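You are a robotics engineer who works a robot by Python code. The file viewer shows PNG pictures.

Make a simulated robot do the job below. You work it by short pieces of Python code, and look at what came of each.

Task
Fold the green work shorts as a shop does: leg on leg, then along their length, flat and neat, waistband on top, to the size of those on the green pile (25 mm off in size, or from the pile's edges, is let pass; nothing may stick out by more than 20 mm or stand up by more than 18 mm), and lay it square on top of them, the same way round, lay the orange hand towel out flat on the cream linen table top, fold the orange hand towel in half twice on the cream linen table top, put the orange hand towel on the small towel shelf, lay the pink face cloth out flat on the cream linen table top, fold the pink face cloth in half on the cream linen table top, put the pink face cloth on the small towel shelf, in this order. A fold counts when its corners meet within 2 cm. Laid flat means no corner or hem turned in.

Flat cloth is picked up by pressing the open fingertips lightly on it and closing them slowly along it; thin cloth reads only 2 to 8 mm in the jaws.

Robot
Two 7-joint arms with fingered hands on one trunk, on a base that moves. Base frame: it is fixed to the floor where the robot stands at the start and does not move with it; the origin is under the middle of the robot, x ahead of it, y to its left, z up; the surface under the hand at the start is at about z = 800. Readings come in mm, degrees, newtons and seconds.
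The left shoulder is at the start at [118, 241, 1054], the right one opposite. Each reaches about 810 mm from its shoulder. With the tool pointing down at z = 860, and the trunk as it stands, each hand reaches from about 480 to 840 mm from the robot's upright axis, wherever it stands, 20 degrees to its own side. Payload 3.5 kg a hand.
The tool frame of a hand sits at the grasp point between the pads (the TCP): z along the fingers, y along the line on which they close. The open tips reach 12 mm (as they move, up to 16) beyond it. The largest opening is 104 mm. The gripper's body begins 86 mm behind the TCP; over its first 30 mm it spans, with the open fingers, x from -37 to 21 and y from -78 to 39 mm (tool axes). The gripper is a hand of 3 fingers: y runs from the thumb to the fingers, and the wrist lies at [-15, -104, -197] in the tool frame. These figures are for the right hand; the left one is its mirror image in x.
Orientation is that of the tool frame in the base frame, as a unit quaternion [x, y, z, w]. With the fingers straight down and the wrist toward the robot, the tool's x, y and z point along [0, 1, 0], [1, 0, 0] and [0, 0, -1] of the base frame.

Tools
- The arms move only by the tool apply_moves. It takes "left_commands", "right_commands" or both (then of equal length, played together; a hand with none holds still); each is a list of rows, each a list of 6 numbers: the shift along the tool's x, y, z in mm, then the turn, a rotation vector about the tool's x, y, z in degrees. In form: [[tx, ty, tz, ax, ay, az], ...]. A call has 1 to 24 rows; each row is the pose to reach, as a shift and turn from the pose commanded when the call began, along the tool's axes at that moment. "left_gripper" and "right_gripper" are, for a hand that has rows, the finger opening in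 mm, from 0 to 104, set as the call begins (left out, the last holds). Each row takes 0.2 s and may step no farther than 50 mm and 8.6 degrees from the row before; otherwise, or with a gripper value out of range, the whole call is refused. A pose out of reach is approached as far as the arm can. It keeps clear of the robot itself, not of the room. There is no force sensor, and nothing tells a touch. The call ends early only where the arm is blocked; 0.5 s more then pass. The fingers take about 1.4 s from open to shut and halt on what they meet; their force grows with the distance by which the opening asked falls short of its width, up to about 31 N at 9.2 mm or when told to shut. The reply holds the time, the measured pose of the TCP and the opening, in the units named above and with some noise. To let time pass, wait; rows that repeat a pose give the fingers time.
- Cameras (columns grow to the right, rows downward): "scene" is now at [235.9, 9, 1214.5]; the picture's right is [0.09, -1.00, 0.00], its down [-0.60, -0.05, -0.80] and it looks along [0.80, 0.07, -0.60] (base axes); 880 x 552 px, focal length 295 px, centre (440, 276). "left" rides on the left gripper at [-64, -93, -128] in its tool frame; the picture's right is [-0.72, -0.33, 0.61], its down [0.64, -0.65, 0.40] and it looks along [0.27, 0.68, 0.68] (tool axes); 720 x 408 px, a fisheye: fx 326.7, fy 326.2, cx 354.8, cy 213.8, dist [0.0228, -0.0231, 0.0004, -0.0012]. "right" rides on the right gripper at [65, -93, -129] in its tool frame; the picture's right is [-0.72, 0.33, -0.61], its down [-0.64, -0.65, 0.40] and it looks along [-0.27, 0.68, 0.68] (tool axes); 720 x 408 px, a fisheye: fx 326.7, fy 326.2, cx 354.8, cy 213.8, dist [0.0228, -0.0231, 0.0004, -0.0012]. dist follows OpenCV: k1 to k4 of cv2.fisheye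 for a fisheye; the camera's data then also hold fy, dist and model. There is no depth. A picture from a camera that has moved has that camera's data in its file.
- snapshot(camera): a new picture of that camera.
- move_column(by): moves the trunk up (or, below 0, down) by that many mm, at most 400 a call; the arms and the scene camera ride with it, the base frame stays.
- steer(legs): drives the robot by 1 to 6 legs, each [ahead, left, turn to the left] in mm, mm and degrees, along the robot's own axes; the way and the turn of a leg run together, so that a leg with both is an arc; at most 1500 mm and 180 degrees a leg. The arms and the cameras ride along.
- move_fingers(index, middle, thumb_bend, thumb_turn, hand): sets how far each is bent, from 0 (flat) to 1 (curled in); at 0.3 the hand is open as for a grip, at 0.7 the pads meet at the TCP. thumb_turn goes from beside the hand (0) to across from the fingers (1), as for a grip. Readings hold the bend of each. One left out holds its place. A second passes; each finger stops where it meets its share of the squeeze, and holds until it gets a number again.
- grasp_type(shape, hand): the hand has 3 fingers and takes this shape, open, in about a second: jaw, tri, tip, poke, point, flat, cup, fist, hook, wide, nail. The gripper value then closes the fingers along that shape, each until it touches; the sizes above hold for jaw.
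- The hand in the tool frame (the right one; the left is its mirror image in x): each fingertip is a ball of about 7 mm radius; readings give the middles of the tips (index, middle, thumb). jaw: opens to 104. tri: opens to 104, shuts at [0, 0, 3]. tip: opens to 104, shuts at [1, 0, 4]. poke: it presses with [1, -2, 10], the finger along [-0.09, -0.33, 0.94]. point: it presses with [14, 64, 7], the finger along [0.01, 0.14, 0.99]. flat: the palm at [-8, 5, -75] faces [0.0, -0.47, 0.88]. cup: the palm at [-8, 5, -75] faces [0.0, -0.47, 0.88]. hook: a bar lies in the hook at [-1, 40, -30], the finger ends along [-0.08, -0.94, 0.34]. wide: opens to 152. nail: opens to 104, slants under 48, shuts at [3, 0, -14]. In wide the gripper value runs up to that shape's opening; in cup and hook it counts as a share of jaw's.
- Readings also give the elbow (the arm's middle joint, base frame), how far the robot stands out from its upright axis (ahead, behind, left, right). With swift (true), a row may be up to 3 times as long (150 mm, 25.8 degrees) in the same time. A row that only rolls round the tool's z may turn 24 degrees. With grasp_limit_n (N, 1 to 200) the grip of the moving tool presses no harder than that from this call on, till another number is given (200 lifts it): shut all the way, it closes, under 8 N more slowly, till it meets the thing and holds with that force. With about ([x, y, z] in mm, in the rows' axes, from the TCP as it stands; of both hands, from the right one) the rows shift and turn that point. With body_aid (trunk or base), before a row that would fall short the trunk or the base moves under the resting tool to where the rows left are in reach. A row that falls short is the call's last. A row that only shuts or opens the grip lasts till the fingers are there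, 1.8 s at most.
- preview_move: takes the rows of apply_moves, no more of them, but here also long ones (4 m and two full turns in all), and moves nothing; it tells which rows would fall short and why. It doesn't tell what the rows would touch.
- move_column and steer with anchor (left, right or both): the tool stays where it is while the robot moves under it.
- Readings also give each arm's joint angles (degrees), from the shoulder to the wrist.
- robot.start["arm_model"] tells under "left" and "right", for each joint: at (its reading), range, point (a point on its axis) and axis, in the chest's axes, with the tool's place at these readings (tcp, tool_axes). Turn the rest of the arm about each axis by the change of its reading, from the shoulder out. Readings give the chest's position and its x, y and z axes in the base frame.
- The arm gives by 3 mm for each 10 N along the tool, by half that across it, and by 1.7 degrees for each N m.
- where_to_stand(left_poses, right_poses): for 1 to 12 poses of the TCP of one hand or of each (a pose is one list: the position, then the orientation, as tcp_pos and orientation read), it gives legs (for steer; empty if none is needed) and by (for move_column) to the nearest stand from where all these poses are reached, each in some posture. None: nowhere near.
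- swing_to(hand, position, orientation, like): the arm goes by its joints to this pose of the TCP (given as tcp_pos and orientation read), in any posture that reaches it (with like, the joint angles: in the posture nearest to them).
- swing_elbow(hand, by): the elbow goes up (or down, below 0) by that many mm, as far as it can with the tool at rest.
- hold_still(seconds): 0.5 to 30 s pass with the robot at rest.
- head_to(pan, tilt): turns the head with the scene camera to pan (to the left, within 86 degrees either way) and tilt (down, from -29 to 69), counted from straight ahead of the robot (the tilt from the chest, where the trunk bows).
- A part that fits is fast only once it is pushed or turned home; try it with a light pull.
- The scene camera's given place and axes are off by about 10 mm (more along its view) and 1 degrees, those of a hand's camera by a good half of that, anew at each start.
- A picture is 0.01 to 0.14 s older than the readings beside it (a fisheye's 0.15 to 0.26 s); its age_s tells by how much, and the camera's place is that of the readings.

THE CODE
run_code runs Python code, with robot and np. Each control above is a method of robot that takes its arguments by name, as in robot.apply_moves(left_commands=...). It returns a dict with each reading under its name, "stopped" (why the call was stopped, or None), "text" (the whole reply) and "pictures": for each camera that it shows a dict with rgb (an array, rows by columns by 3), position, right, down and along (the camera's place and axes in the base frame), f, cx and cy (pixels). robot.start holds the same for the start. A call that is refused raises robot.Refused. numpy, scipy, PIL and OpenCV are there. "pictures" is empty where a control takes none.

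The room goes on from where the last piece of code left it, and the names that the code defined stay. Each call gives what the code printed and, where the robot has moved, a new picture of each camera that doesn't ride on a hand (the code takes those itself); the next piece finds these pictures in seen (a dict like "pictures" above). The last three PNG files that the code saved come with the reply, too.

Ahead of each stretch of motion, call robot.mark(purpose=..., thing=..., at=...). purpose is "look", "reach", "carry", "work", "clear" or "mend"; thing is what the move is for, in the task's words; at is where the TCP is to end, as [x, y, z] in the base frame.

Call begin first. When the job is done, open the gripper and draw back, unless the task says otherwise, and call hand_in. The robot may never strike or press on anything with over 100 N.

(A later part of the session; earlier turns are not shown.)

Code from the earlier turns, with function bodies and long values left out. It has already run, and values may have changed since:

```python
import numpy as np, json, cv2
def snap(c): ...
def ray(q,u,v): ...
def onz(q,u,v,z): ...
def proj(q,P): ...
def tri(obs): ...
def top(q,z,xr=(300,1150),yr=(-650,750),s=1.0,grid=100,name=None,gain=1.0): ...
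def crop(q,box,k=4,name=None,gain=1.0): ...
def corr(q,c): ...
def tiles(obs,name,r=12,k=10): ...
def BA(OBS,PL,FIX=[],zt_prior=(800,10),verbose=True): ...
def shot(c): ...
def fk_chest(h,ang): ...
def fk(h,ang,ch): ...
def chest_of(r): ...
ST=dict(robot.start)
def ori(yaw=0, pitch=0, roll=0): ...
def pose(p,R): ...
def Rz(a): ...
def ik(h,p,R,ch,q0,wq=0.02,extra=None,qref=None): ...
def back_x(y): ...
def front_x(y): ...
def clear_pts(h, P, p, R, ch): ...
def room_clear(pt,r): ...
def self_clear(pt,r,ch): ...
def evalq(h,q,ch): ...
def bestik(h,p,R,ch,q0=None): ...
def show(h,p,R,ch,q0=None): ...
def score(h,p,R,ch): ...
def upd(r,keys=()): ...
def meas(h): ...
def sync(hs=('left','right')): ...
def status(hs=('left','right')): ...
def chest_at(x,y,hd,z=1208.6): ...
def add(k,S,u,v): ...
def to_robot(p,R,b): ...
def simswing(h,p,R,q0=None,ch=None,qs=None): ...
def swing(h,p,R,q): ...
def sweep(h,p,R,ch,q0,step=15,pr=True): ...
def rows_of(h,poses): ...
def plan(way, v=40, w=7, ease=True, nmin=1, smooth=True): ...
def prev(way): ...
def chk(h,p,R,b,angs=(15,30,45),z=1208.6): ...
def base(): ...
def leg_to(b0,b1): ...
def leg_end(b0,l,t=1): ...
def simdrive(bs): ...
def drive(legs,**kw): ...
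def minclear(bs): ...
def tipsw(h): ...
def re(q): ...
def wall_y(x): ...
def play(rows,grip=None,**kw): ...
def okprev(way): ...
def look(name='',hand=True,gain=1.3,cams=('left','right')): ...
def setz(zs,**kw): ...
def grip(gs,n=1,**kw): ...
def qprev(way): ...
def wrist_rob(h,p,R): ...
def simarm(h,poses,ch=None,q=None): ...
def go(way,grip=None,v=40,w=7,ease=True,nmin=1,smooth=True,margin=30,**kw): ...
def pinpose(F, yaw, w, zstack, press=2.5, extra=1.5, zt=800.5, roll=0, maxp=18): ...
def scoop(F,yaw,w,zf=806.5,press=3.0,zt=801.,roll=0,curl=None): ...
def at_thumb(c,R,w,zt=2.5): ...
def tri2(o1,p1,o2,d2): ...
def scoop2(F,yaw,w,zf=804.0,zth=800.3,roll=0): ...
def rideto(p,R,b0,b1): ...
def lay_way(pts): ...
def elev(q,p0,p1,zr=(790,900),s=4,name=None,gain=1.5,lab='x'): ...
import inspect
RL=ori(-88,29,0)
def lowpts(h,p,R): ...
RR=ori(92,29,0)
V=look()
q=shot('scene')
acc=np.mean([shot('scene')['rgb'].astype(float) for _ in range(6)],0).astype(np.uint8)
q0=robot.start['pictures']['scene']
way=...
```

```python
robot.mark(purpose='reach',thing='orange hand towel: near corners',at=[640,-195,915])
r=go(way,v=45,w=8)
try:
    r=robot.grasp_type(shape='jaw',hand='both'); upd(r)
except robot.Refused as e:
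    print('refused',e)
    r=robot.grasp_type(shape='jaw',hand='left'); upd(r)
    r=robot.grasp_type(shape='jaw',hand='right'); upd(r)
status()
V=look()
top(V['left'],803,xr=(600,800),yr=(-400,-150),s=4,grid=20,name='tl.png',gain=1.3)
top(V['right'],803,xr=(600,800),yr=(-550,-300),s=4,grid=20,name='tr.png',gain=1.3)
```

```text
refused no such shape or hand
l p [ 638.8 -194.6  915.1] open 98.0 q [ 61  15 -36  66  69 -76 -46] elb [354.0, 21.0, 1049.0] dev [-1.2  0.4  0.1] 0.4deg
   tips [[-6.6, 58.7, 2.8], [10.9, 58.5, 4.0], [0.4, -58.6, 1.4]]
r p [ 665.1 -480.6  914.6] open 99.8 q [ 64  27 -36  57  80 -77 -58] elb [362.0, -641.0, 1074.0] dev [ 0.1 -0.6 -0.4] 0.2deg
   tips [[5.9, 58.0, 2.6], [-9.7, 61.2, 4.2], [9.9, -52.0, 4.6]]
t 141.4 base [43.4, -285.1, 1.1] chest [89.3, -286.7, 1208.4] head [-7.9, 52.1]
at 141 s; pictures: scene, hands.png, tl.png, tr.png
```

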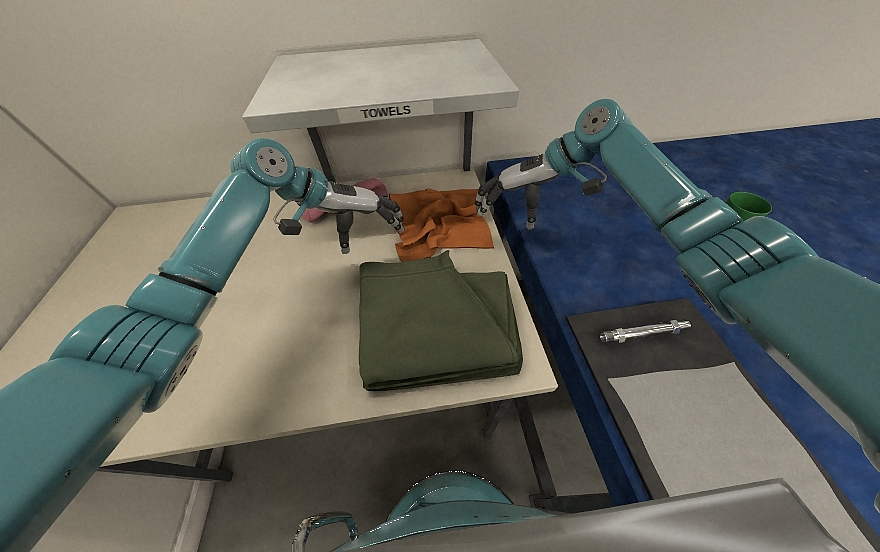

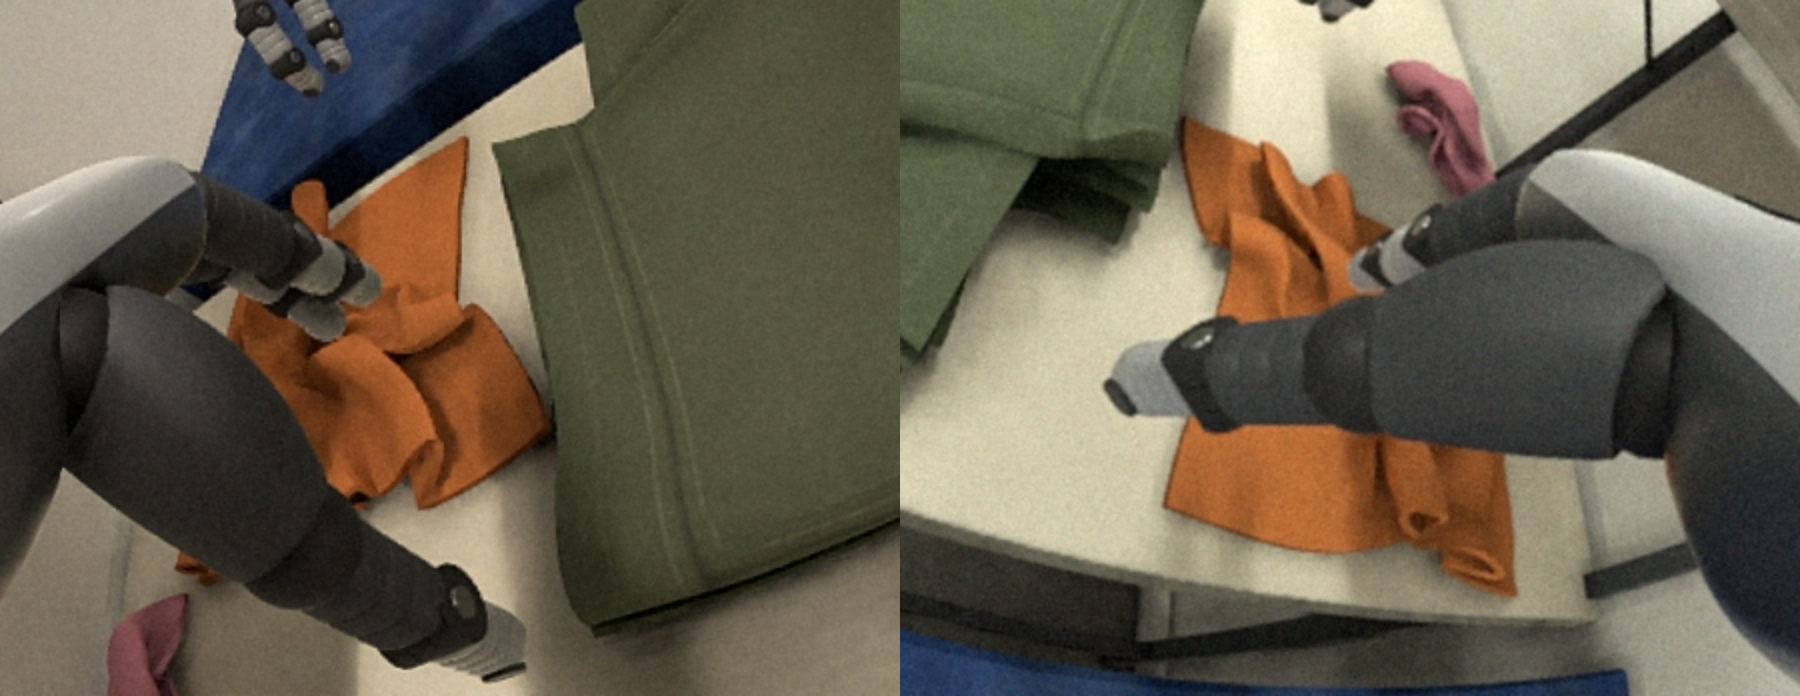

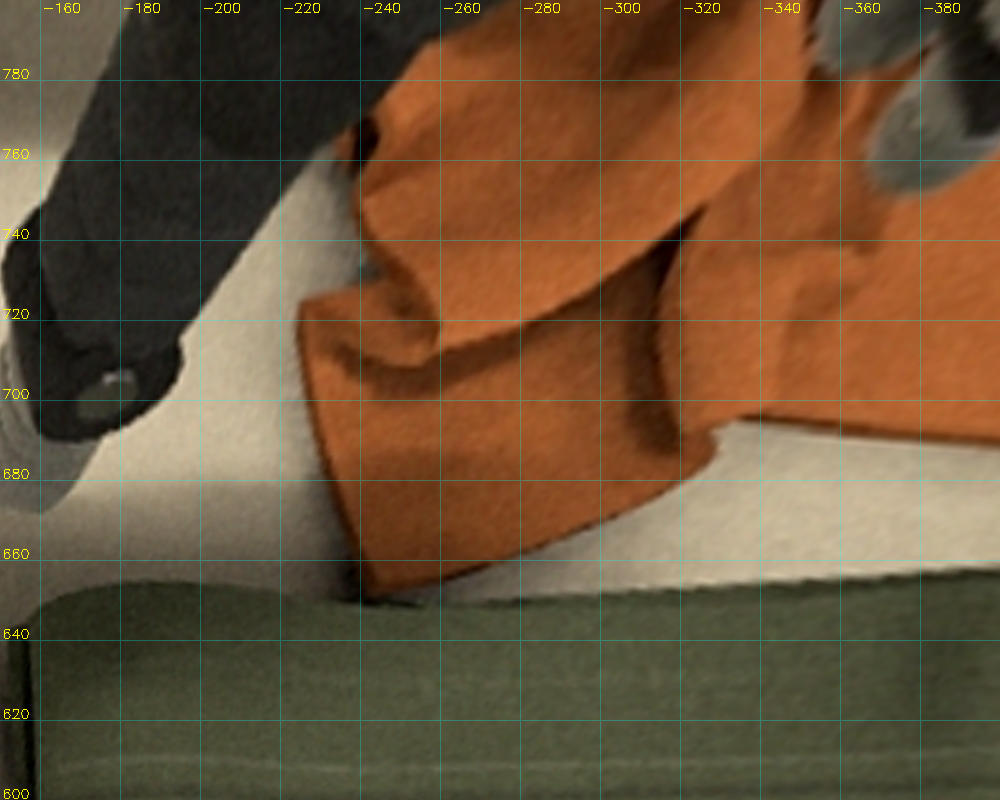

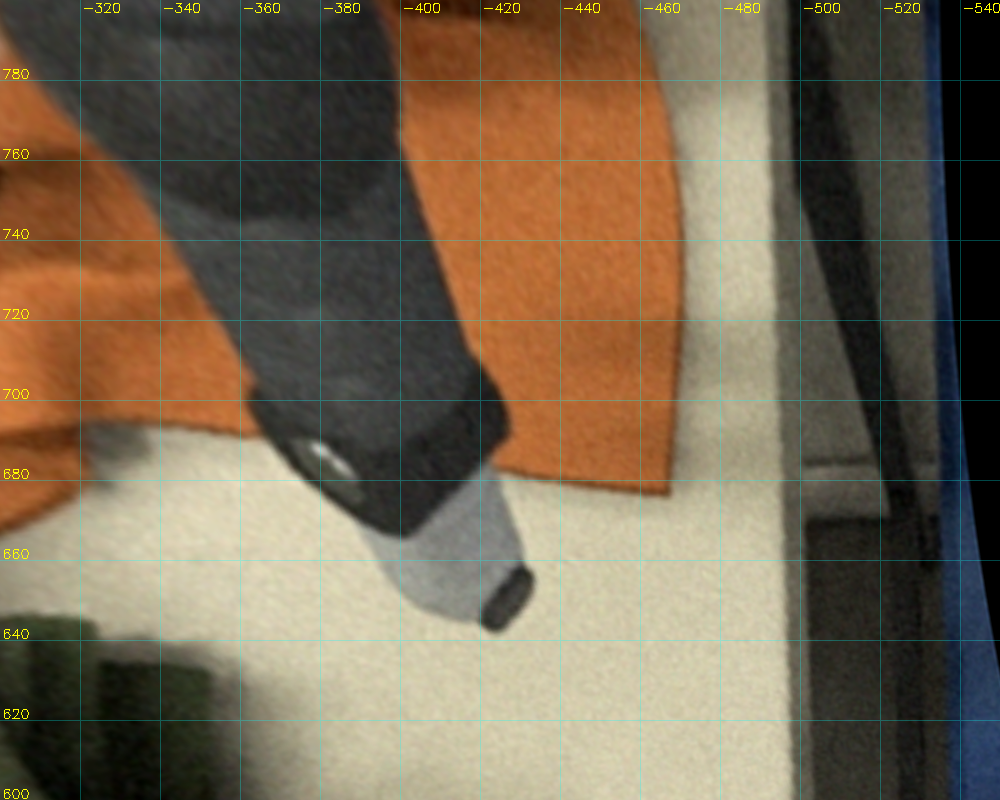

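```python
V=look()
crop(V['right'],(0,0,260,230),k=5,name='c1.png',gain=2.0)
crop(V['left'],(370,40,560,200),k=6,name='c2.png',gain=1.8)
crop(V['left'],(420,290,640,408),k=6,name='c3.png',gain=1.8)
status()
```

```text
l p [ 638.8 -194.6  915.1] open 98.0 q [ 61  15 -36  66  69 -76 -46] elb [354.0, 21.0, 1049.0] dev [-1.2  0.4  0.1] 0.4deg
   tips [[-6.6, 58.7, 2.8], [10.9, 58.5, 4.0], [0.4, -58.6, 1.4]]
r p [ 665.1 -480.6  914.6] open 99.8 q [ 64  27 -36  57  80 -77 -58] elb [362.0, -641.0, 1074.0] dev [ 0.1 -0.6 -0.4] 0.2deg
   tips [[5.9, 58.0, 2.6], [-9.7, 61.2, 4.2], [9.9, -52.0, 4.6]]
t 141.4 base [43.4, -285.1, 1.1] chest [89.3, -286.7, 1208.4] head [-7.9, 52.1]
at 141 s; pictures: c1.png, c2.png, c3.png
```

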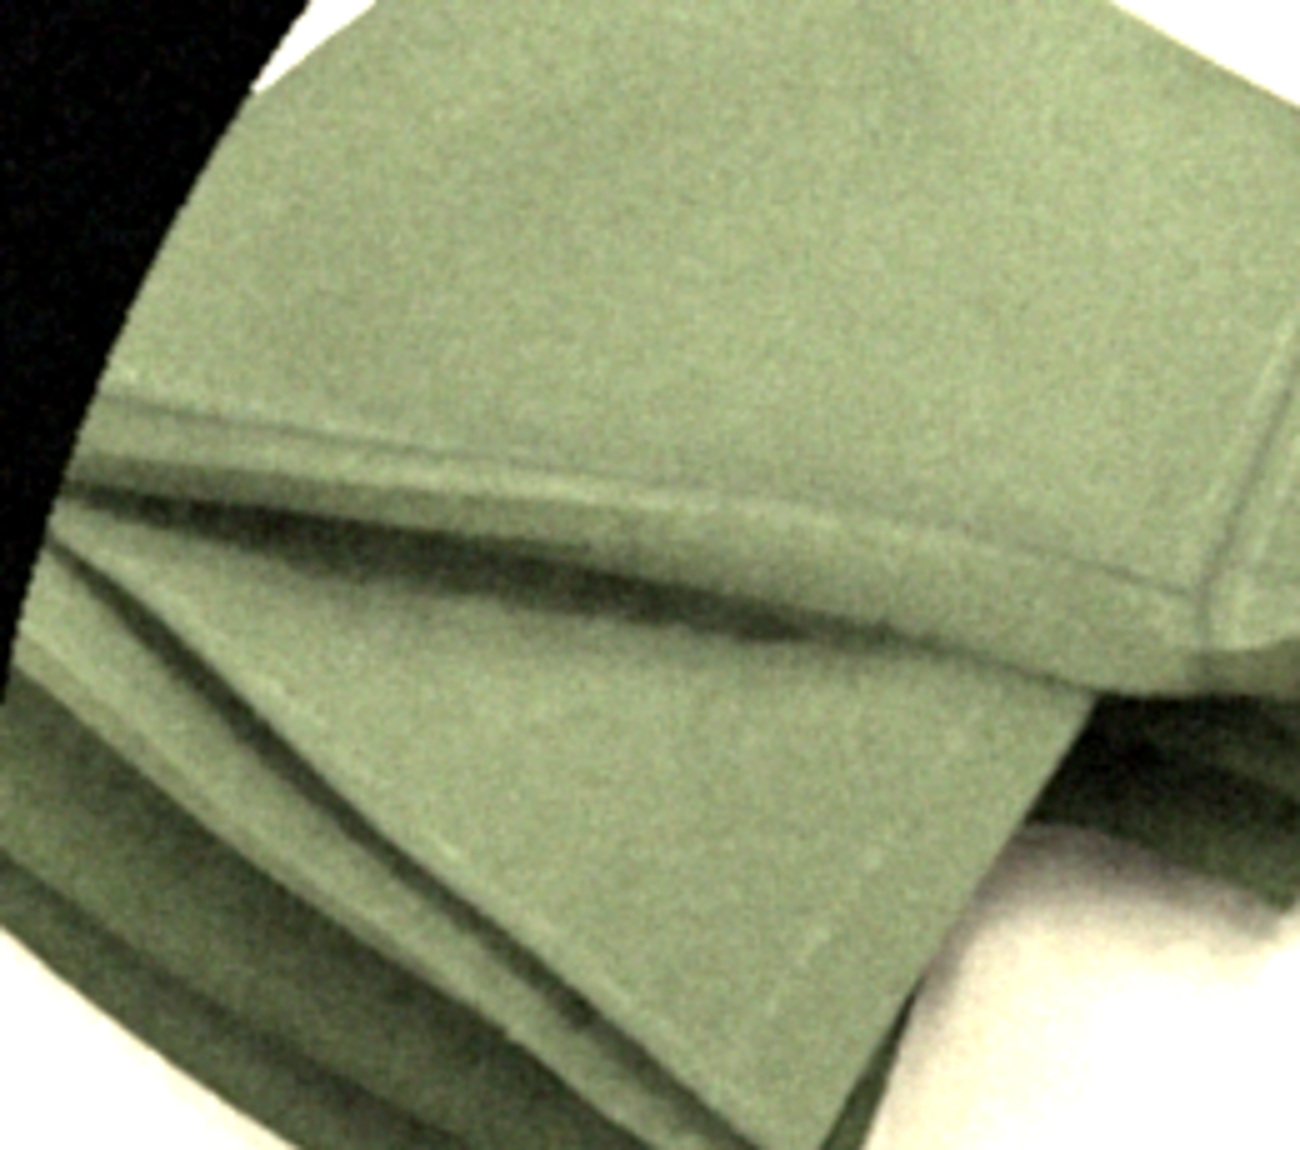

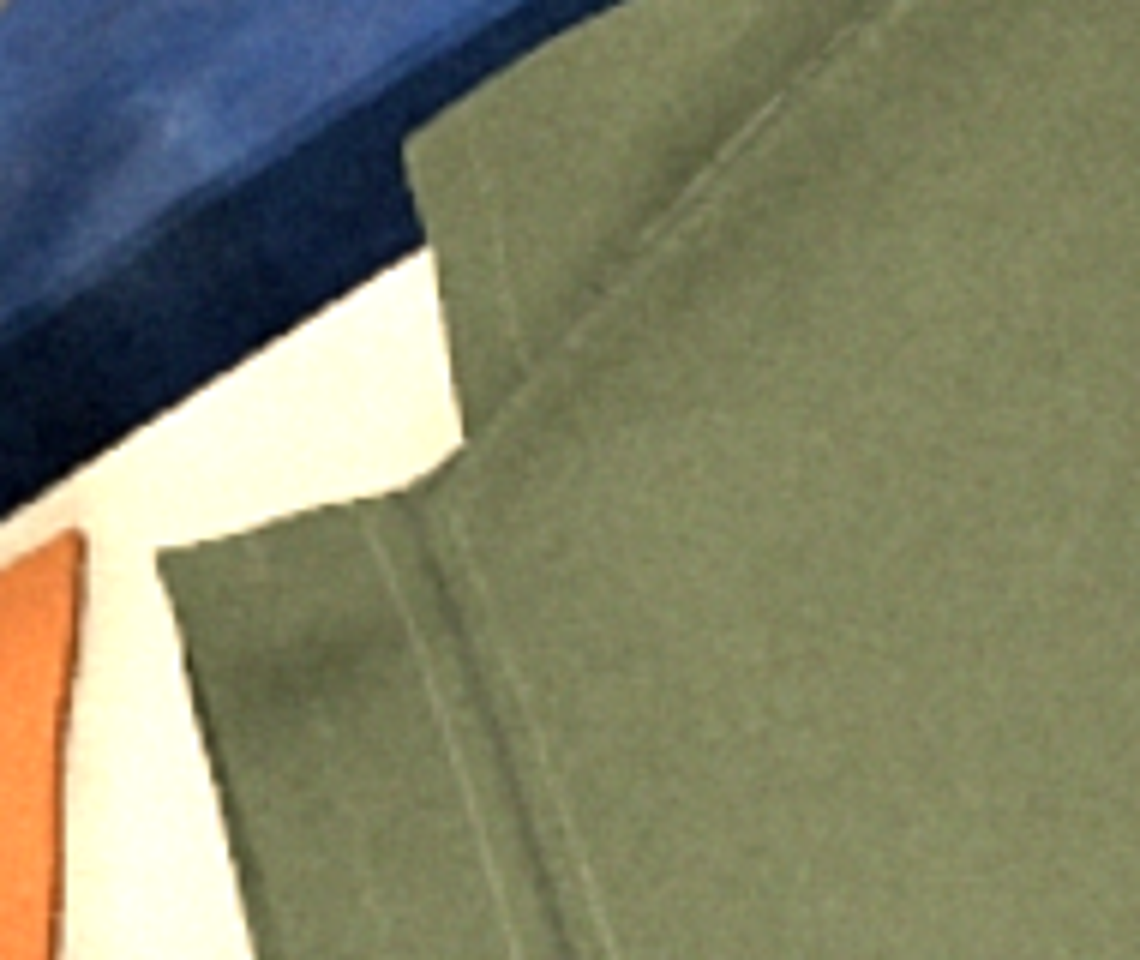

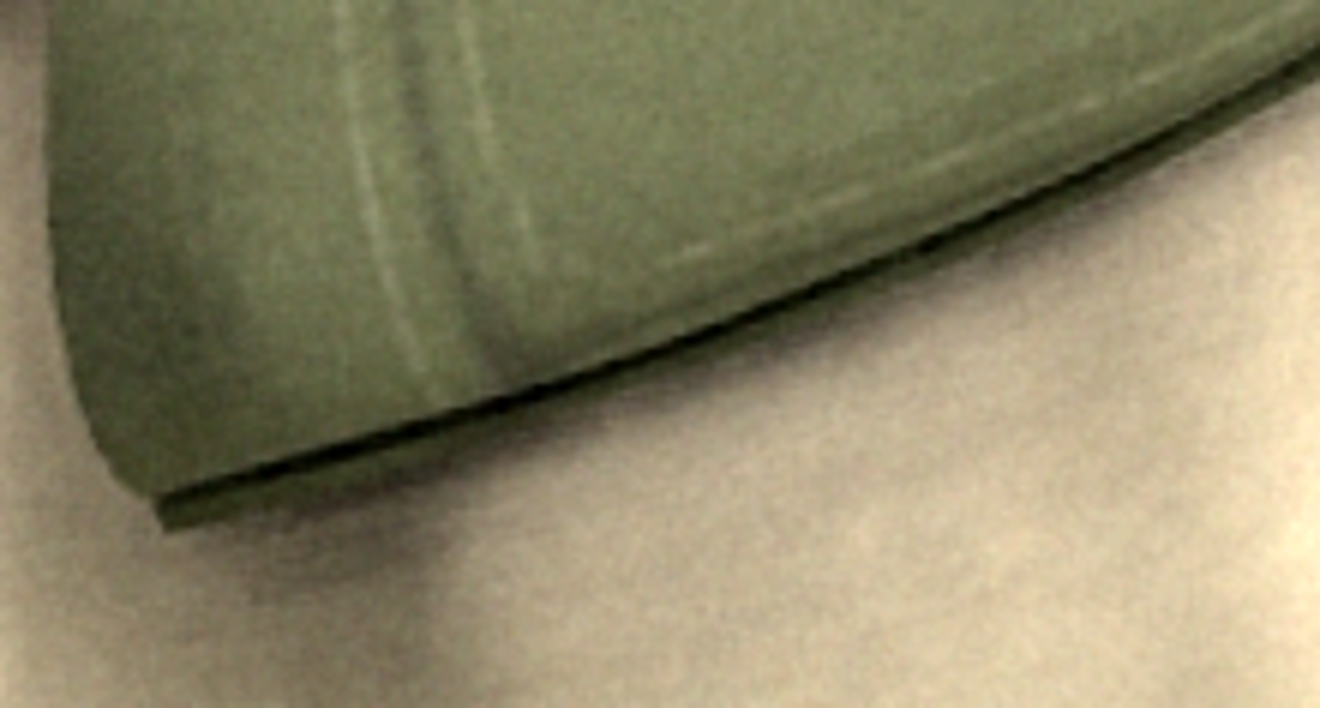

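```python
RLt=ori(-75,0,0); RRt=ori(80,0,0)
pL=np.array([673.,-264.5,811.5]); pR=np.array([695.5,-441.,811.5])
way={'left':[(pL+[0,12,62],RLt),(pL+[0,0,22],RLt),(pL,RLt)],
     'right':[(pR+[-4,-8,62],RRt),(pR+[0,0,22],RRt),(pR,RRt)]}
robot.mark(purpose='reach',thing='orange hand towel: near corners',at=list(pL))
r=go(way,grip={'left':37,'right':37},v=22,w=6)
status(); print(tipsw('left'),tipsw('right'))
V=look()
```

```text
UNSAFE left {'shelf': 26} [ 383.  -99. 1099.]
Traceback (most recent call last):
  File "code93", line 6, in <module>
    r=go(way,grip={'left':37,'right':37},v=22,w=6)
  File "code58", line 24, in go
    if bad: print('UNSAFE',h,bad,E.round()); raise RuntimeError('path too near the room')
                                             ^^^^^^^^^^^^^^^^^^^^^^^^^^^^^^^^^^^^^^^^^^^^
RuntimeError: path too near the room
at 141 s; pictures: none, as the robot has not moved
```

```python
way={'left':[(pL+[-12,25,66],RLt),(pL+[0,0,24],RLt),(pL,RLt)],
     'right':[(pR+[-10,-12,66],RRt),(pR+[0,0,24],RRt),(pR,RRt)]}
r=go(way,grip={'left':37,'right':37},v=22,w=6,margin=24)
status(); print(tipsw('left'),tipsw('right'))
V=look()
```

```text
UNSAFE right {'shelf': 23} [ 399. -539. 1104.]
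Traceback (most recent call last):
  File "code94", line 3, in <module>
    r=go(way,grip={'left':37,'right':37},v=22,w=6,margin=24)
  File "code58", line 24, in go
    if bad: print('UNSAFE',h,bad,E.round()); raise RuntimeError('path too near the room')
                                             ^^^^^^^^^^^^^^^^^^^^^^^^^^^^^^^^^^^^^^^^^^^^
RuntimeError: path too near the room
at 141 s; pictures: none, as the robot has not moved
```

```python
r=go(way,grip={'left':37,'right':37},v=22,w=6,margin=18)
status(); print(tipsw('left'),tipsw('right'))
V=look()
```

```text
NOTE ['right hand out of reach, approached as far as the arm can: row 4 (row 4: the arm is stretched; short by 4.0 mm and 0.0 degrees)']
SHORT/STOP {'left': array([-10.9,  21.3,  61.5]), 'right': array([-10.3, -11.4,  64.4])}
Traceback (most recent call last):
  File "code95", line 1, in <module>
    r=go(way,grip={'left':37,'right':37},v=22,w=6,margin=18)
  File "code58", line 25, in go
    return play(rows,grip,**kw)
  File "code32", line 20, in play
    print('SHORT/STOP',{h:(meas(h)[0]-CMD[h][0]).round(1) for h in hs}); sync(hs); raise RuntimeError('move ended short')
                                                                                   ^^^^^^^^^^^^^^^^^^^^^^^^^^^^^^^^^^^^^^
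RuntimeError: move ended short
at 143 s; pictures: scene
```

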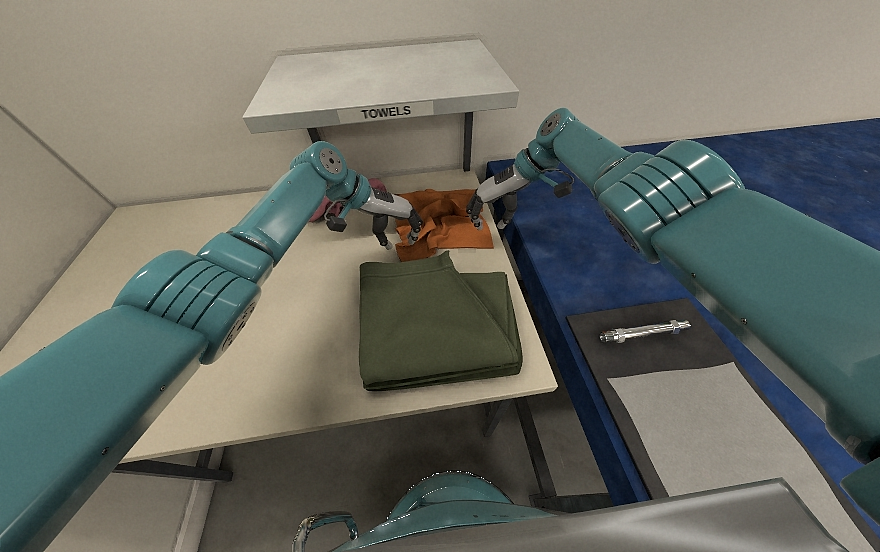

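```python
status()
for bx in (43,80,100,120):
    b=(bx,-290,1.1)
    print(bx)
    print('  L',chk('left',pL,RLt,b))
    print('  R',chk('right',pR,RRt,b))
```

```text
l p [ 662.1 -243.2  873. ] open 37.5 q [ 70   0 -40  35  67 -70 -60] elb [383.0, -57.0, 1089.0] dev [0. 0. 0.] 0.0deg
   tips [[-5.9, 24.0, 3.3], [10.3, 25.9, 3.9], [0.1, -24.8, 2.2]]
r p [ 685.2 -452.4  875.9] open 35.0 q [ 80   7 -40  10  78 -76 -87] elb [409.0, -541.0, 1140.0] dev [0. 0. 0.] 0.0deg
   tips [[6.0, 23.8, 3.7], [-11.4, 24.1, 4.2], [-0.1, -23.9, 2.6]]
t 143.0 base [43.4, -285.1, 1.1] chest [89.1, -286.6, 1209.3] head [-7.9, 52.1]
43
   15 [ 72 -10 -24  11  55 -59 -76] [ 383 -106 1104] {'table': 64, 'lim': 9}
   30 [ 72 -10 -26  11  57 -59 -76] [ 383 -106 1104] {'table': 64, 'lim': 9}
   45 [ 72 -10 -27  11  58 -59 -75] [ 383 -106 1104] {'table': 64, 'lim': 9}
  L None
   15 [ 73   5 -32  11  70 -67 -90] [ 399 -536 1106] {'table': 65, 'lim': 9}
   30 [ 73   5 -30  11  68 -67 -90] [ 399 -536 1106] {'table': 65, 'lim': 9}
   45 [ 73   5 -28  11  66 -67 -90] [ 399 -536 1106] {'table': 65, 'lim': 9}
  R None
80
   15 [ 59  -6 -22  38  47 -70 -64] [ 393  -85 1042] {'table': 61, 'shelf': 66, 'lim': 17}
   30 [ 61  -2 -36  38  60 -66 -61] [ 399  -69 1049] {'table': 61, 'shelf': 66, 'lim': 21}
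   45 [ 65   2 -51  38  73 -62 -59] [ 405  -56 1059] {'table': 61, 'shelf': 66, 'lim': 24}
  L None
   15 [ 64   6 -12  27  51 -78 -84] [ 418 -548 1067] {'table': 61, 'shelf': 56, 'lim': 25}
   30 [ 66   9 -27  27  65 -75 -82] [ 419 -558 1070] {'table': 61, 'shelf': 56, 'lim': 25}
   45 [ 68  12 -42  27  79 -71 -81] [ 421 -566 1076] {'table': 61, 'shelf': 56, 'lim': 25}
  R None
100
   15 [ 53  -4 -23  51  45 -74 -59] [ 394  -75 1015] {'table': 61, 'shelf': 66, 'lim': 19}
   30 [ 56   2 -37  51  57 -69 -55] [ 403  -52 1024] {'table': 61, 'shelf': 66, 'lim': 24}
   45 [ 60   6 -51  51  69 -63 -51] [ 413  -34 1038] {'table': 61, 'shelf': 66, 'lim': 29}
  L None
   15 [ 56   8 -12  45  50 -83 -78] [ 413 -559 1028] {'table': 61, 'shelf': 56, 'lim': 30}
   30 [ 57  13 -26  45  63 -78 -74] [ 415 -579 1035] {'table': 61, 'shelf': 56, 'lim': 35}
   45 [ 60  17 -41  45  76 -73 -72] [ 420 -596 1048] {'table': 61, 'shelf': 56, 'lim': 40}
  R None
120
   15 [ 48  -2 -24  60  44 -77 -55] [397 -67 995] {'table': 61, 'shelf': 66, 'lim': 20}
   30 [ 51   4 -37  60  55 -71 -50] [ 408  -39 1006] {'table': 61, 'shelf': 66, 'lim': 27}
   45 [ 57   9 -51  60  67 -64 -46] [ 420  -17 1023] {'table': 61, 'shelf': 66, 'lim': 32}
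  L None
   15 [ 50   9 -11  56  49 -86 -74] [ 413 -565 1004] {'table': 61, 'shelf': 56, 'lim': 28}
   30 [ 52  15 -25  56  62 -80 -70] [ 416 -592 1014] {'table': 61, 'shelf': 56, 'lim': 34}
   45 [ 55  21 -39  56  75 -74 -67] [ 422 -615 1030] {'table': 61, 'shelf': 56, 'lim': 41}
  R None
at 143 s; pictures: none, as the robot has not moved
```

```python
robot.mark(purpose='reach',thing='orange hand towel: near corners',at=list(pL))
r=drive([[50,0,0]],anchor='both')
status()
way={'left':[(pL+[0,2,24],RLt),(pL,RLt)],
     'right':[(pR+[0,0,24],RRt),(pR,RRt)]}
print(okprev(way))
if okprev(way):
    r=go(way,v=22,w=6,margin=18)
status(); print(tipsw('left'),tipsw('right'))
V=look()
```

```text
NOTE ['cut short: leg 1']
l p [ 661.6 -242.9  873.4] open 38.5 q [ 69   1 -40  38  67 -71 -59] elb [383.0, -53.0, 1085.0] dev [0. 0. 0.] 0.0deg
   tips [[-5.3, 24.7, 4.3], [10.3, 25.9, 3.9], [-0.4, -25.6, 3.4]]
r p [ 684.8 -452.4  875.8] open 37.2 q [ 83   5 -41   1  81 -75 -92] elb [415.0, -526.0, 1156.0] dev [0. 0. 0.] 0.0deg
   tips [[6.1, 24.3, 3.9], [-11.3, 25.8, 4.3], [0.0, -26.7, 3.5]]
t 143.9 base [44.0, -282.0, 1.1] chest [91.2, -286.4, 1209.9] head [-7.9, 52.1]
['left hand would fall short: row 1, 2 (row 1: the arm is stretched; short by 13.0 mm and 0.0 degrees; the last pose is in reach with the trunk moved by -150.0 mm; with body_aid the robot looks for a place from which the rows are in reach)', 'right hand would fall short: row 1, 2 (row 1: the arm is stretched; short by 37.0 mm and 0.0 degrees; the last pose is in reach with the trunk moved by -150.0 mm; with body_aid the robot looks for a place from which the rows are in reach)']
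False
['left hand would fall short: row 1, 2 (row 1: the arm is stretched; short by 13.0 mm and 0.0 degrees; the last pose is in reach with the trunk moved by -150.0 mm; with body_aid the robot looks for a place from which the rows are in reach)', 'right hand would fall short: row 1, 2 (row 1: the arm is stretched; short by 37.0 mm and 0.0 degrees; the last pose is in reach with the trunk moved by -150.0 mm; with body_aid the robot looks for a place from which the rows are in reach)']
l p [ 661.6 -242.9  873.4] open 38.5 q [ 69   1 -40  38  67 -71 -59] elb [383.0, -53.0, 1085.0] dev [0. 0. 0.] 0.0deg
   tips [[-5.3, 24.7, 4.3], [10.3, 25.9, 3.9], [-0.4, -25.6, 3.4]]
r p [ 684.8 -452.4  875.8] open 37.2 q [ 83   5 -41   1  81 -75 -92] elb [415.0, -526.0, 1156.0] dev [0. 0. 0.] 0.0deg
   tips [[6.1, 24.3, 3.9], [-11.3, 25.8, 4.3], [0.0, -26.7, 3.5]]
t 143.9 base [44.0, -282.0, 1.1] chest [91.2, -286.4, 1209.9] head [-7.9, 52.1]
[[ 662.89271209 -268.13834539  869.15443555]
 [ 678.26934963 -265.24277874  869.52146663]
 [ 654.55597232 -218.29092914  869.95684658]] [[ 683.22077153 -427.39058664  871.93408731]
 [ 700.60602638 -429.06802426  871.60375906]
 [ 679.97618219 -478.65217844  872.23714878]]
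at 144 s; pictures: scene, hands.png
```

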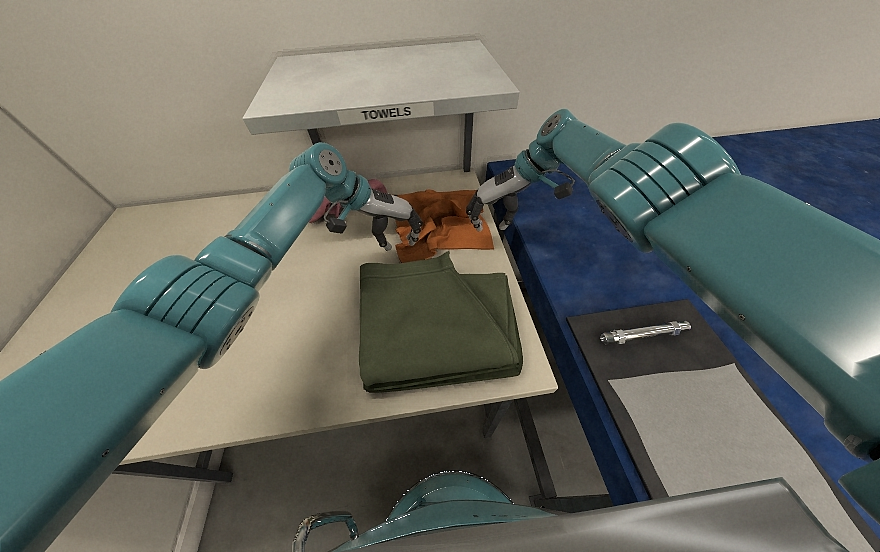

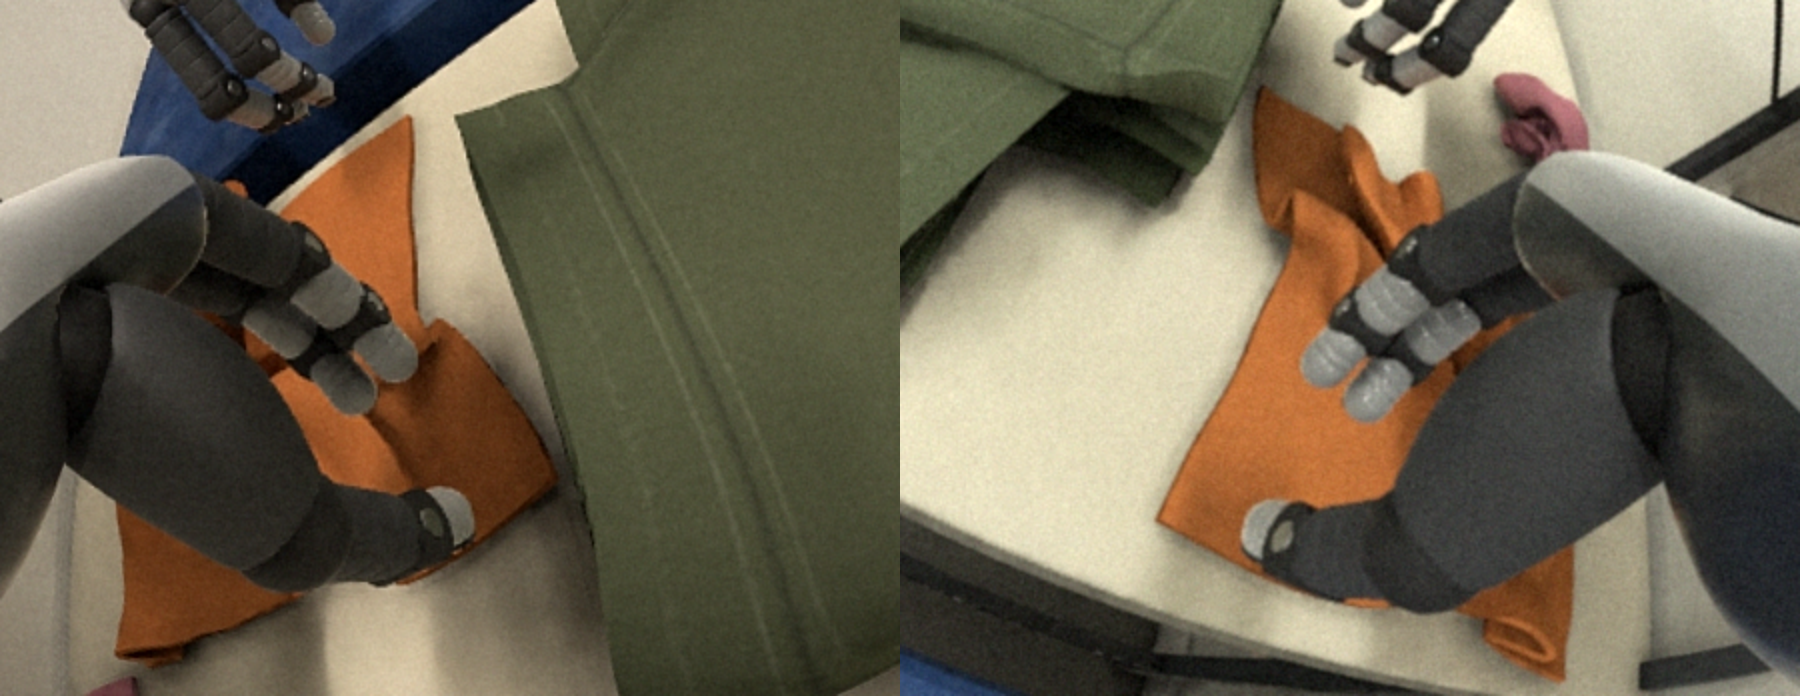

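```python
print(r['text'][:900])
```

```text
time_s: 143.9
left_tcp_pos: [661.6, -242.9, 873.4]
left_orientation: [0.991, 0.131, -0.001, 0.001]
left_opening: 38.5
left_shape: jaw
left_bend: [0.56, 0.56, 0.55, 1.0]
left_fingertips: [[-5.3, 24.7, 4.3], [10.3, 25.9, 3.9], [-0.4, -25.6, 3.4]]
left_joint angles: [69.1, 1.2, -40.5, 37.6, 66.6, -70.8, -58.6]
left_elbow: [383.0, -53.0, 1085.0]
right_tcp_pos: [684.8, -452.4, 875.8]
right_orientation: [0.091, 0.996, 0.001, 0.002]
right_opening: 37.2
right_shape: jaw
right_bend: [0.56, 0.56, 0.55, 1.0]
right_fingertips: [[6.1, 24.3, 3.9], [-11.3, 25.8, 4.3], [0.0, -26.7, 3.5]]
right_joint angles: [83.3, 4.6, -41.4, 1.1, 80.7, -74.9, -92.0]
right_elbow: [415.0, -526.0, 1156.0]
trunk travel left (down, up): [-304.0, 450.0]
robot x, y, heading: [44.0, -282.0, 1.1]
stands out: [680.0, 240.0, 310.0, 340.0]
chest position: [91.2, -286.4, 1209.9]
chest axes: [[0.9921, 0.0206, -0.1239], [-0.0207, 0.9
at 144 s; pictures: none, as the robot has not moved
```

```python
print(r['text'][900:]); print(r['stopped'])
```

```text
998, -0.0002], [0.1239, 0.0028, 0.9923]]
head pan, tilt: [-7.9, 52.1]
cut short: leg 1
None
at 144 s; pictures: none, as the robot has not moved
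```

```python
robot.mark(purpose='mend',thing='orange hand towel: give the right arm slack',at=[660,-455,888])
r=go({'right':[((660,-455,888),RRt)]},v=20,margin=10)
robot.mark(purpose='reach',thing='orange hand towel: near corners',at=list(pL))
r=drive([[52,0,0]],anchor='both')
status()
way={'left':[(pL+[0,2,24],RLt),(pL,RLt)],
     'right':[(pR+[-4,-2,30],RRt),(pR,RRt)]}
ok=okprev(way); print(ok)
if ok:
    r=go(way,v=22,w=6,margin=18)
status(); print(tipsw('left'),tipsw('right'))
V=look()
```

```text
NOTE ['right hand out of reach, approached as far as the arm can: row 1 (row 1: joint 4 at its end (1 is at the shoulder); short by 13.0 mm and 0.0 degrees)']
SHORT/STOP {'right': array([ 25.1,   2.3, -12.6])}
Traceback (most recent call last):
  File "code100", line 2, in <module>
    r=go({'right':[((660,-455,888),RRt)]},v=20,margin=10)
  File "code58", line 25, in go
    return play(rows,grip,**kw)
  File "code32", line 20, in play
    print('SHORT/STOP',{h:(meas(h)[0]-CMD[h][0]).round(1) for h in hs}); sync(hs); raise RuntimeError('move ended short')
                                                                                   ^^^^^^^^^^^^^^^^^^^^^^^^^^^^^^^^^^^^^^
RuntimeError: move ended short
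at 144 s; pictures: scene
```

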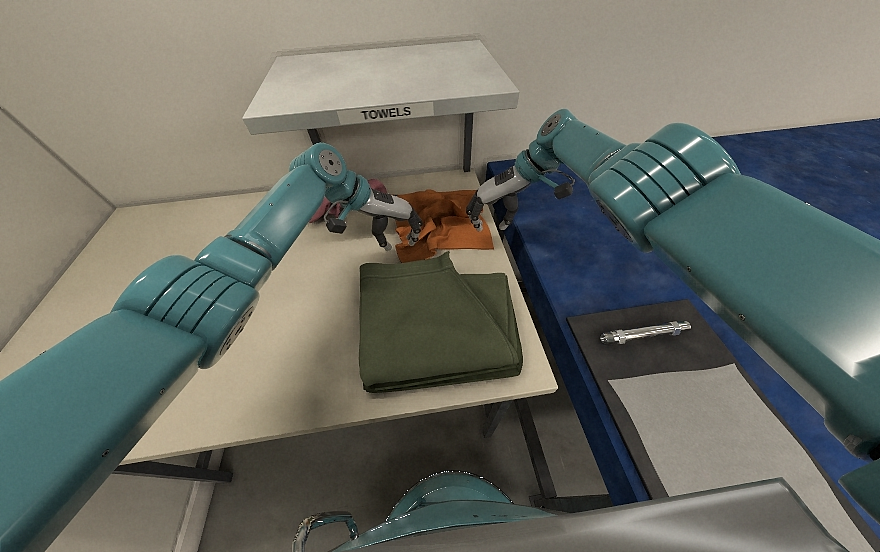

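```python
status()
print(robot.start['arm_model']['right'].keys() if isinstance(robot.start['arm_model']['right'],dict) else type(robot.start['arm_model']['right']))
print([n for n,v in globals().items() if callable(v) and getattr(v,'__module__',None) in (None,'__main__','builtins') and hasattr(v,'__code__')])
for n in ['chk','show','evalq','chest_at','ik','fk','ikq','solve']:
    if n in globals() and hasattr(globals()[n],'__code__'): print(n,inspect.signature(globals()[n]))
```

```text
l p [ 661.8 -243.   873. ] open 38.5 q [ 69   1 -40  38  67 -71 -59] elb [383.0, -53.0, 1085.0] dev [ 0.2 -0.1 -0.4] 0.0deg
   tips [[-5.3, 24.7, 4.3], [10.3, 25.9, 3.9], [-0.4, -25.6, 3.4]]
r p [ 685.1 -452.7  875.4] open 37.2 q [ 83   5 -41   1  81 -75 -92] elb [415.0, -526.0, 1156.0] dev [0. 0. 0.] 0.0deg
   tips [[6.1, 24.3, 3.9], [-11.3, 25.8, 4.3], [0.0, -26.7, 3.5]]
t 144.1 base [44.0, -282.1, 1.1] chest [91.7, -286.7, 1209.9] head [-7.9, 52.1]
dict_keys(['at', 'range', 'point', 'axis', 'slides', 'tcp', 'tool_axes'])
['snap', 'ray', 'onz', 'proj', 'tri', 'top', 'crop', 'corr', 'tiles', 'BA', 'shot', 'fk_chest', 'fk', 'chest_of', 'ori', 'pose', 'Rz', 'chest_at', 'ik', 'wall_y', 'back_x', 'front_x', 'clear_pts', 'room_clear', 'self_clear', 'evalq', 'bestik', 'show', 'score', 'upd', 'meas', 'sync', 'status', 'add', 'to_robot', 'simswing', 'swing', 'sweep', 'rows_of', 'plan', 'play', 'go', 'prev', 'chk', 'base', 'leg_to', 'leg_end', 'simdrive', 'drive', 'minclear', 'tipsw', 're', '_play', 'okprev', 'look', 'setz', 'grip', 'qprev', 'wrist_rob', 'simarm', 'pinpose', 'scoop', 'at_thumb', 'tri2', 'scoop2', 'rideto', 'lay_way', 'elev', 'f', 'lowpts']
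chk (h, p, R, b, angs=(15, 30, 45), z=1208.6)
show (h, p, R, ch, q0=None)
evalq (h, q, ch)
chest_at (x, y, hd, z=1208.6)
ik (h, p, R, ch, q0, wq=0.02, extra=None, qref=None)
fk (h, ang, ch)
at 144 s; pictures: none, as the robot has not moved
```

```python
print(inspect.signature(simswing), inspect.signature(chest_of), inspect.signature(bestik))
ch=chest_of(ST)
q0=np.array(ST['right_joint angles'])
pt=np.array([660.,-455,888])
res=ik('right',pt,RRt,ch,np.array([68,16,-38,45,78,-76,-70.]))
print(res)
qt=res[0] if isinstance(res,tuple) else res
for s in np.linspace(0,1,6):
    out=fk('right',q0+(np.array(qt)-q0)*s,ch)
    print(s, np.round(out[0],1))
print(robot.start['arm_model']['right']['range'])
```

```text
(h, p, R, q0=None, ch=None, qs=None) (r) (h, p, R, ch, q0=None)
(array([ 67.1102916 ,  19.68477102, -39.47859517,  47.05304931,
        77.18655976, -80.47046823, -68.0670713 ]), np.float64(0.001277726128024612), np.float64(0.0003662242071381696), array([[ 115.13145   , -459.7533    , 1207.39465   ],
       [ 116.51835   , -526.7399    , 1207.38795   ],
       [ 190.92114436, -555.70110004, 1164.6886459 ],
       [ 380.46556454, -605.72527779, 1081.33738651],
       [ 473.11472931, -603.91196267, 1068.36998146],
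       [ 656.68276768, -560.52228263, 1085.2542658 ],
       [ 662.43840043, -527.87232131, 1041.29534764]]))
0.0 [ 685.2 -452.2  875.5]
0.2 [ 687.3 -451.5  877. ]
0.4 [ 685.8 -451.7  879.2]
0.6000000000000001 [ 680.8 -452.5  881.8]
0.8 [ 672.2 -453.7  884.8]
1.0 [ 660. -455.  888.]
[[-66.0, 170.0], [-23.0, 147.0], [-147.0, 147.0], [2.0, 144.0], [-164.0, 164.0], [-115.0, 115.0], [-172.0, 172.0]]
at 144 s; pictures: none, as the robot has not moved
```

```python
robot.mark(purpose='mend',thing='orange hand towel: bend the stretched right elbow',at=[660,-455,888])
r=swing('right',pt,RRt,qt)
status()
assert ST['right_joint angles'][3]>25
robot.mark(purpose='reach',thing='orange hand towel: near corners',at=list(pL))
r=drive([[54,0,0]],anchor='both')
status()
way={'left':[(pL+[0,2,24],RLt),(pL,RLt)],
     'right':[(pR+[-4,-2,30],RRt),(pR,RRt)]}
ok=okprev(way); print(ok)
if ok:
    r=go(way,v=22,w=6,margin=18)
status(); print(tipsw('left'),tipsw('right'))
V=look()
```

```text
l p [ 661.7 -242.9  873.1] open 38.5 q [ 69   1 -40  38  67 -71 -59] elb [383.0, -52.0, 1084.0] dev [ 0.1  0.  -0.3] 0.0deg
   tips [[-5.3, 24.7, 4.3], [10.3, 25.9, 3.9], [-0.4, -25.6, 3.4]]
r p [ 659.9 -455.3  887.9] open 37.5 q [ 67  20 -40  47  77 -80 -68] elb [381.0, -606.0, 1082.0] dev [-0.1 -0.3 -0.1] 0.3deg
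   tips [[6.1, 24.3, 3.9], [-11.3, 25.8, 4.3], [0.0, -26.7, 3.5]]
t 145.8 base [44.0, -282.0, 1.1] chest [91.5, -286.7, 1209.7] head [-7.9, 52.1]
l p [ 661.9 -242.6  873. ] open 38.5 q [ 58  10 -42  67  63 -75 -44] elb [406.0, -6.0, 1033.0] dev [0. 0. 0.] 0.0deg
   tips [[-5.3, 24.7, 4.3], [10.3, 25.9, 3.9], [-0.4, -25.6, 3.4]]
r p [ 660.3 -454.7  888.5] open 37.5 q [ 56  28 -36  72  76 -82 -56] elb [395.0, -647.0, 1043.0] dev [0. 0. 0.] 0.0deg
   tips [[6.1, 24.3, 3.9], [-11.3, 25.8, 4.3], [0.0, -26.7, 3.5]]
t 147.7 base [100.8, -287.0, 1.2] chest [145.7, -285.5, 1209.7] head [-7.9, 52.1]
True
l p [ 673.8 -264.9  814.2] open 38.8 q [ 58   3 -43  50  62 -66 -53] elb [408.0, -43.0, 1032.0] dev [ 0.8 -0.4  2.7] 0.3deg
   tips [[-5.3, 24.7, 4.3], [11.2, 25.0, 4.3], [-0.8, -26.5, 3.2]]
r p [ 696.1 -440.4  813.9] open 37.5 q [ 60  17 -38  45  74 -74 -73] elb [419.0, -592.0, 1046.0] dev [0.6 0.6 2.4] 0.3deg
   tips [[6.1, 24.3, 3.9], [-10.4, 25.5, 4.1], [0.0, -26.7, 3.5]]
t 149.3 base [100.9, -287.0, 1.2] chest [145.5, -285.4, 1209.9] head [-7.9, 52.1]
[[ 675.10338974 -290.15388726  810.05122267]
 [ 691.11460324 -286.15627335  810.04002908]
 [ 666.1443249  -239.53760286  810.84299981]] [[ 694.32213731 -415.39637783  810.08318426]
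 [ 710.78103318 -417.07464528  809.9484064 ]
 [ 691.48628102 -466.68270596  810.28434453]]
at 149 s; pictures: scene, hands.png
```

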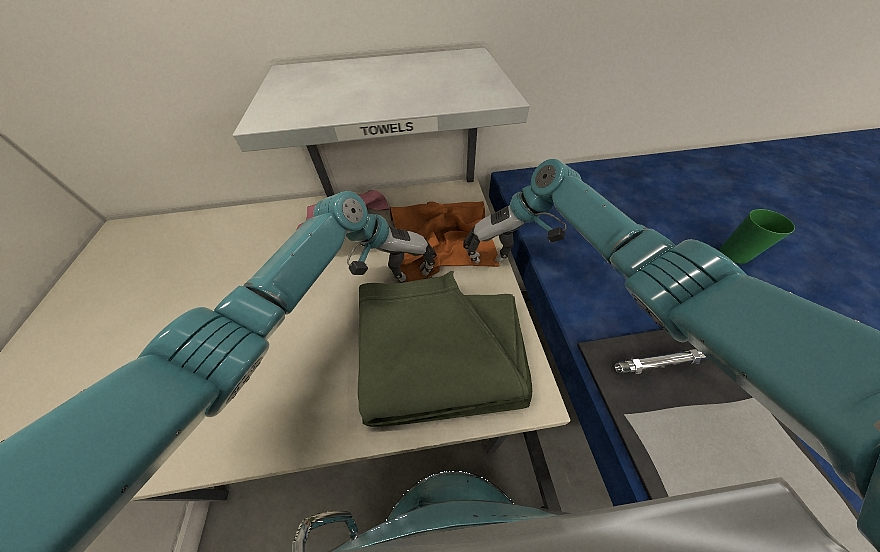

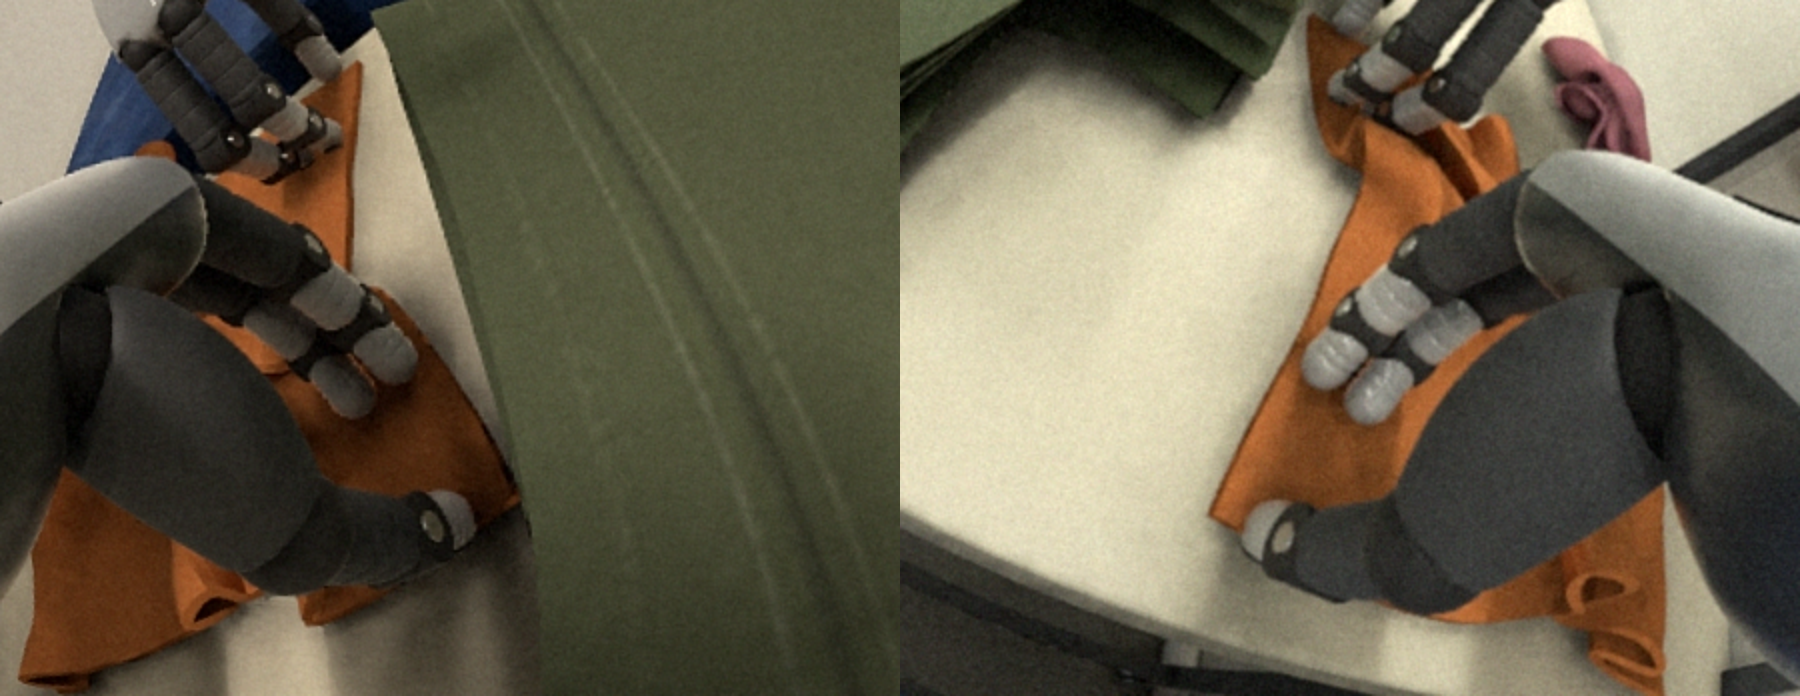

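```python
robot.mark(purpose='reach',thing='orange hand towel: pinch the near corners',at=list(pL))
for g in (27,17,8):
    grip({'left':g,'right':g})
grip({'left':0,'right':0})
status()
V=look()
```

```text
l p [ 673.6 -265.8  814.1] open 5.0 q [ 58   3 -43  50  62 -66 -53] elb [408.0, -43.0, 1032.0] dev [ 0.6 -1.3  2.6] 0.4deg
   tips [[-5.3, 8.7, 3.8], [11.0, 9.3, 2.7], [-1.0, -6.4, 0.7]]
r p [ 696.6 -440.6  814.9] open 3.5 q [ 60  17 -38  45  74 -74 -73] elb [419.0, -592.0, 1046.0] dev [1.1 0.4 3.4] 0.3deg
   tips [[6.8, 9.0, 4.3], [-10.7, 6.5, 3.1], [0.7, -4.7, 0.7]]
t 152.4 base [101.0, -287.0, 1.2] chest [145.5, -285.4, 1209.7] head [-7.9, 52.1]
at 153 s; pictures: scene, hands.png
```

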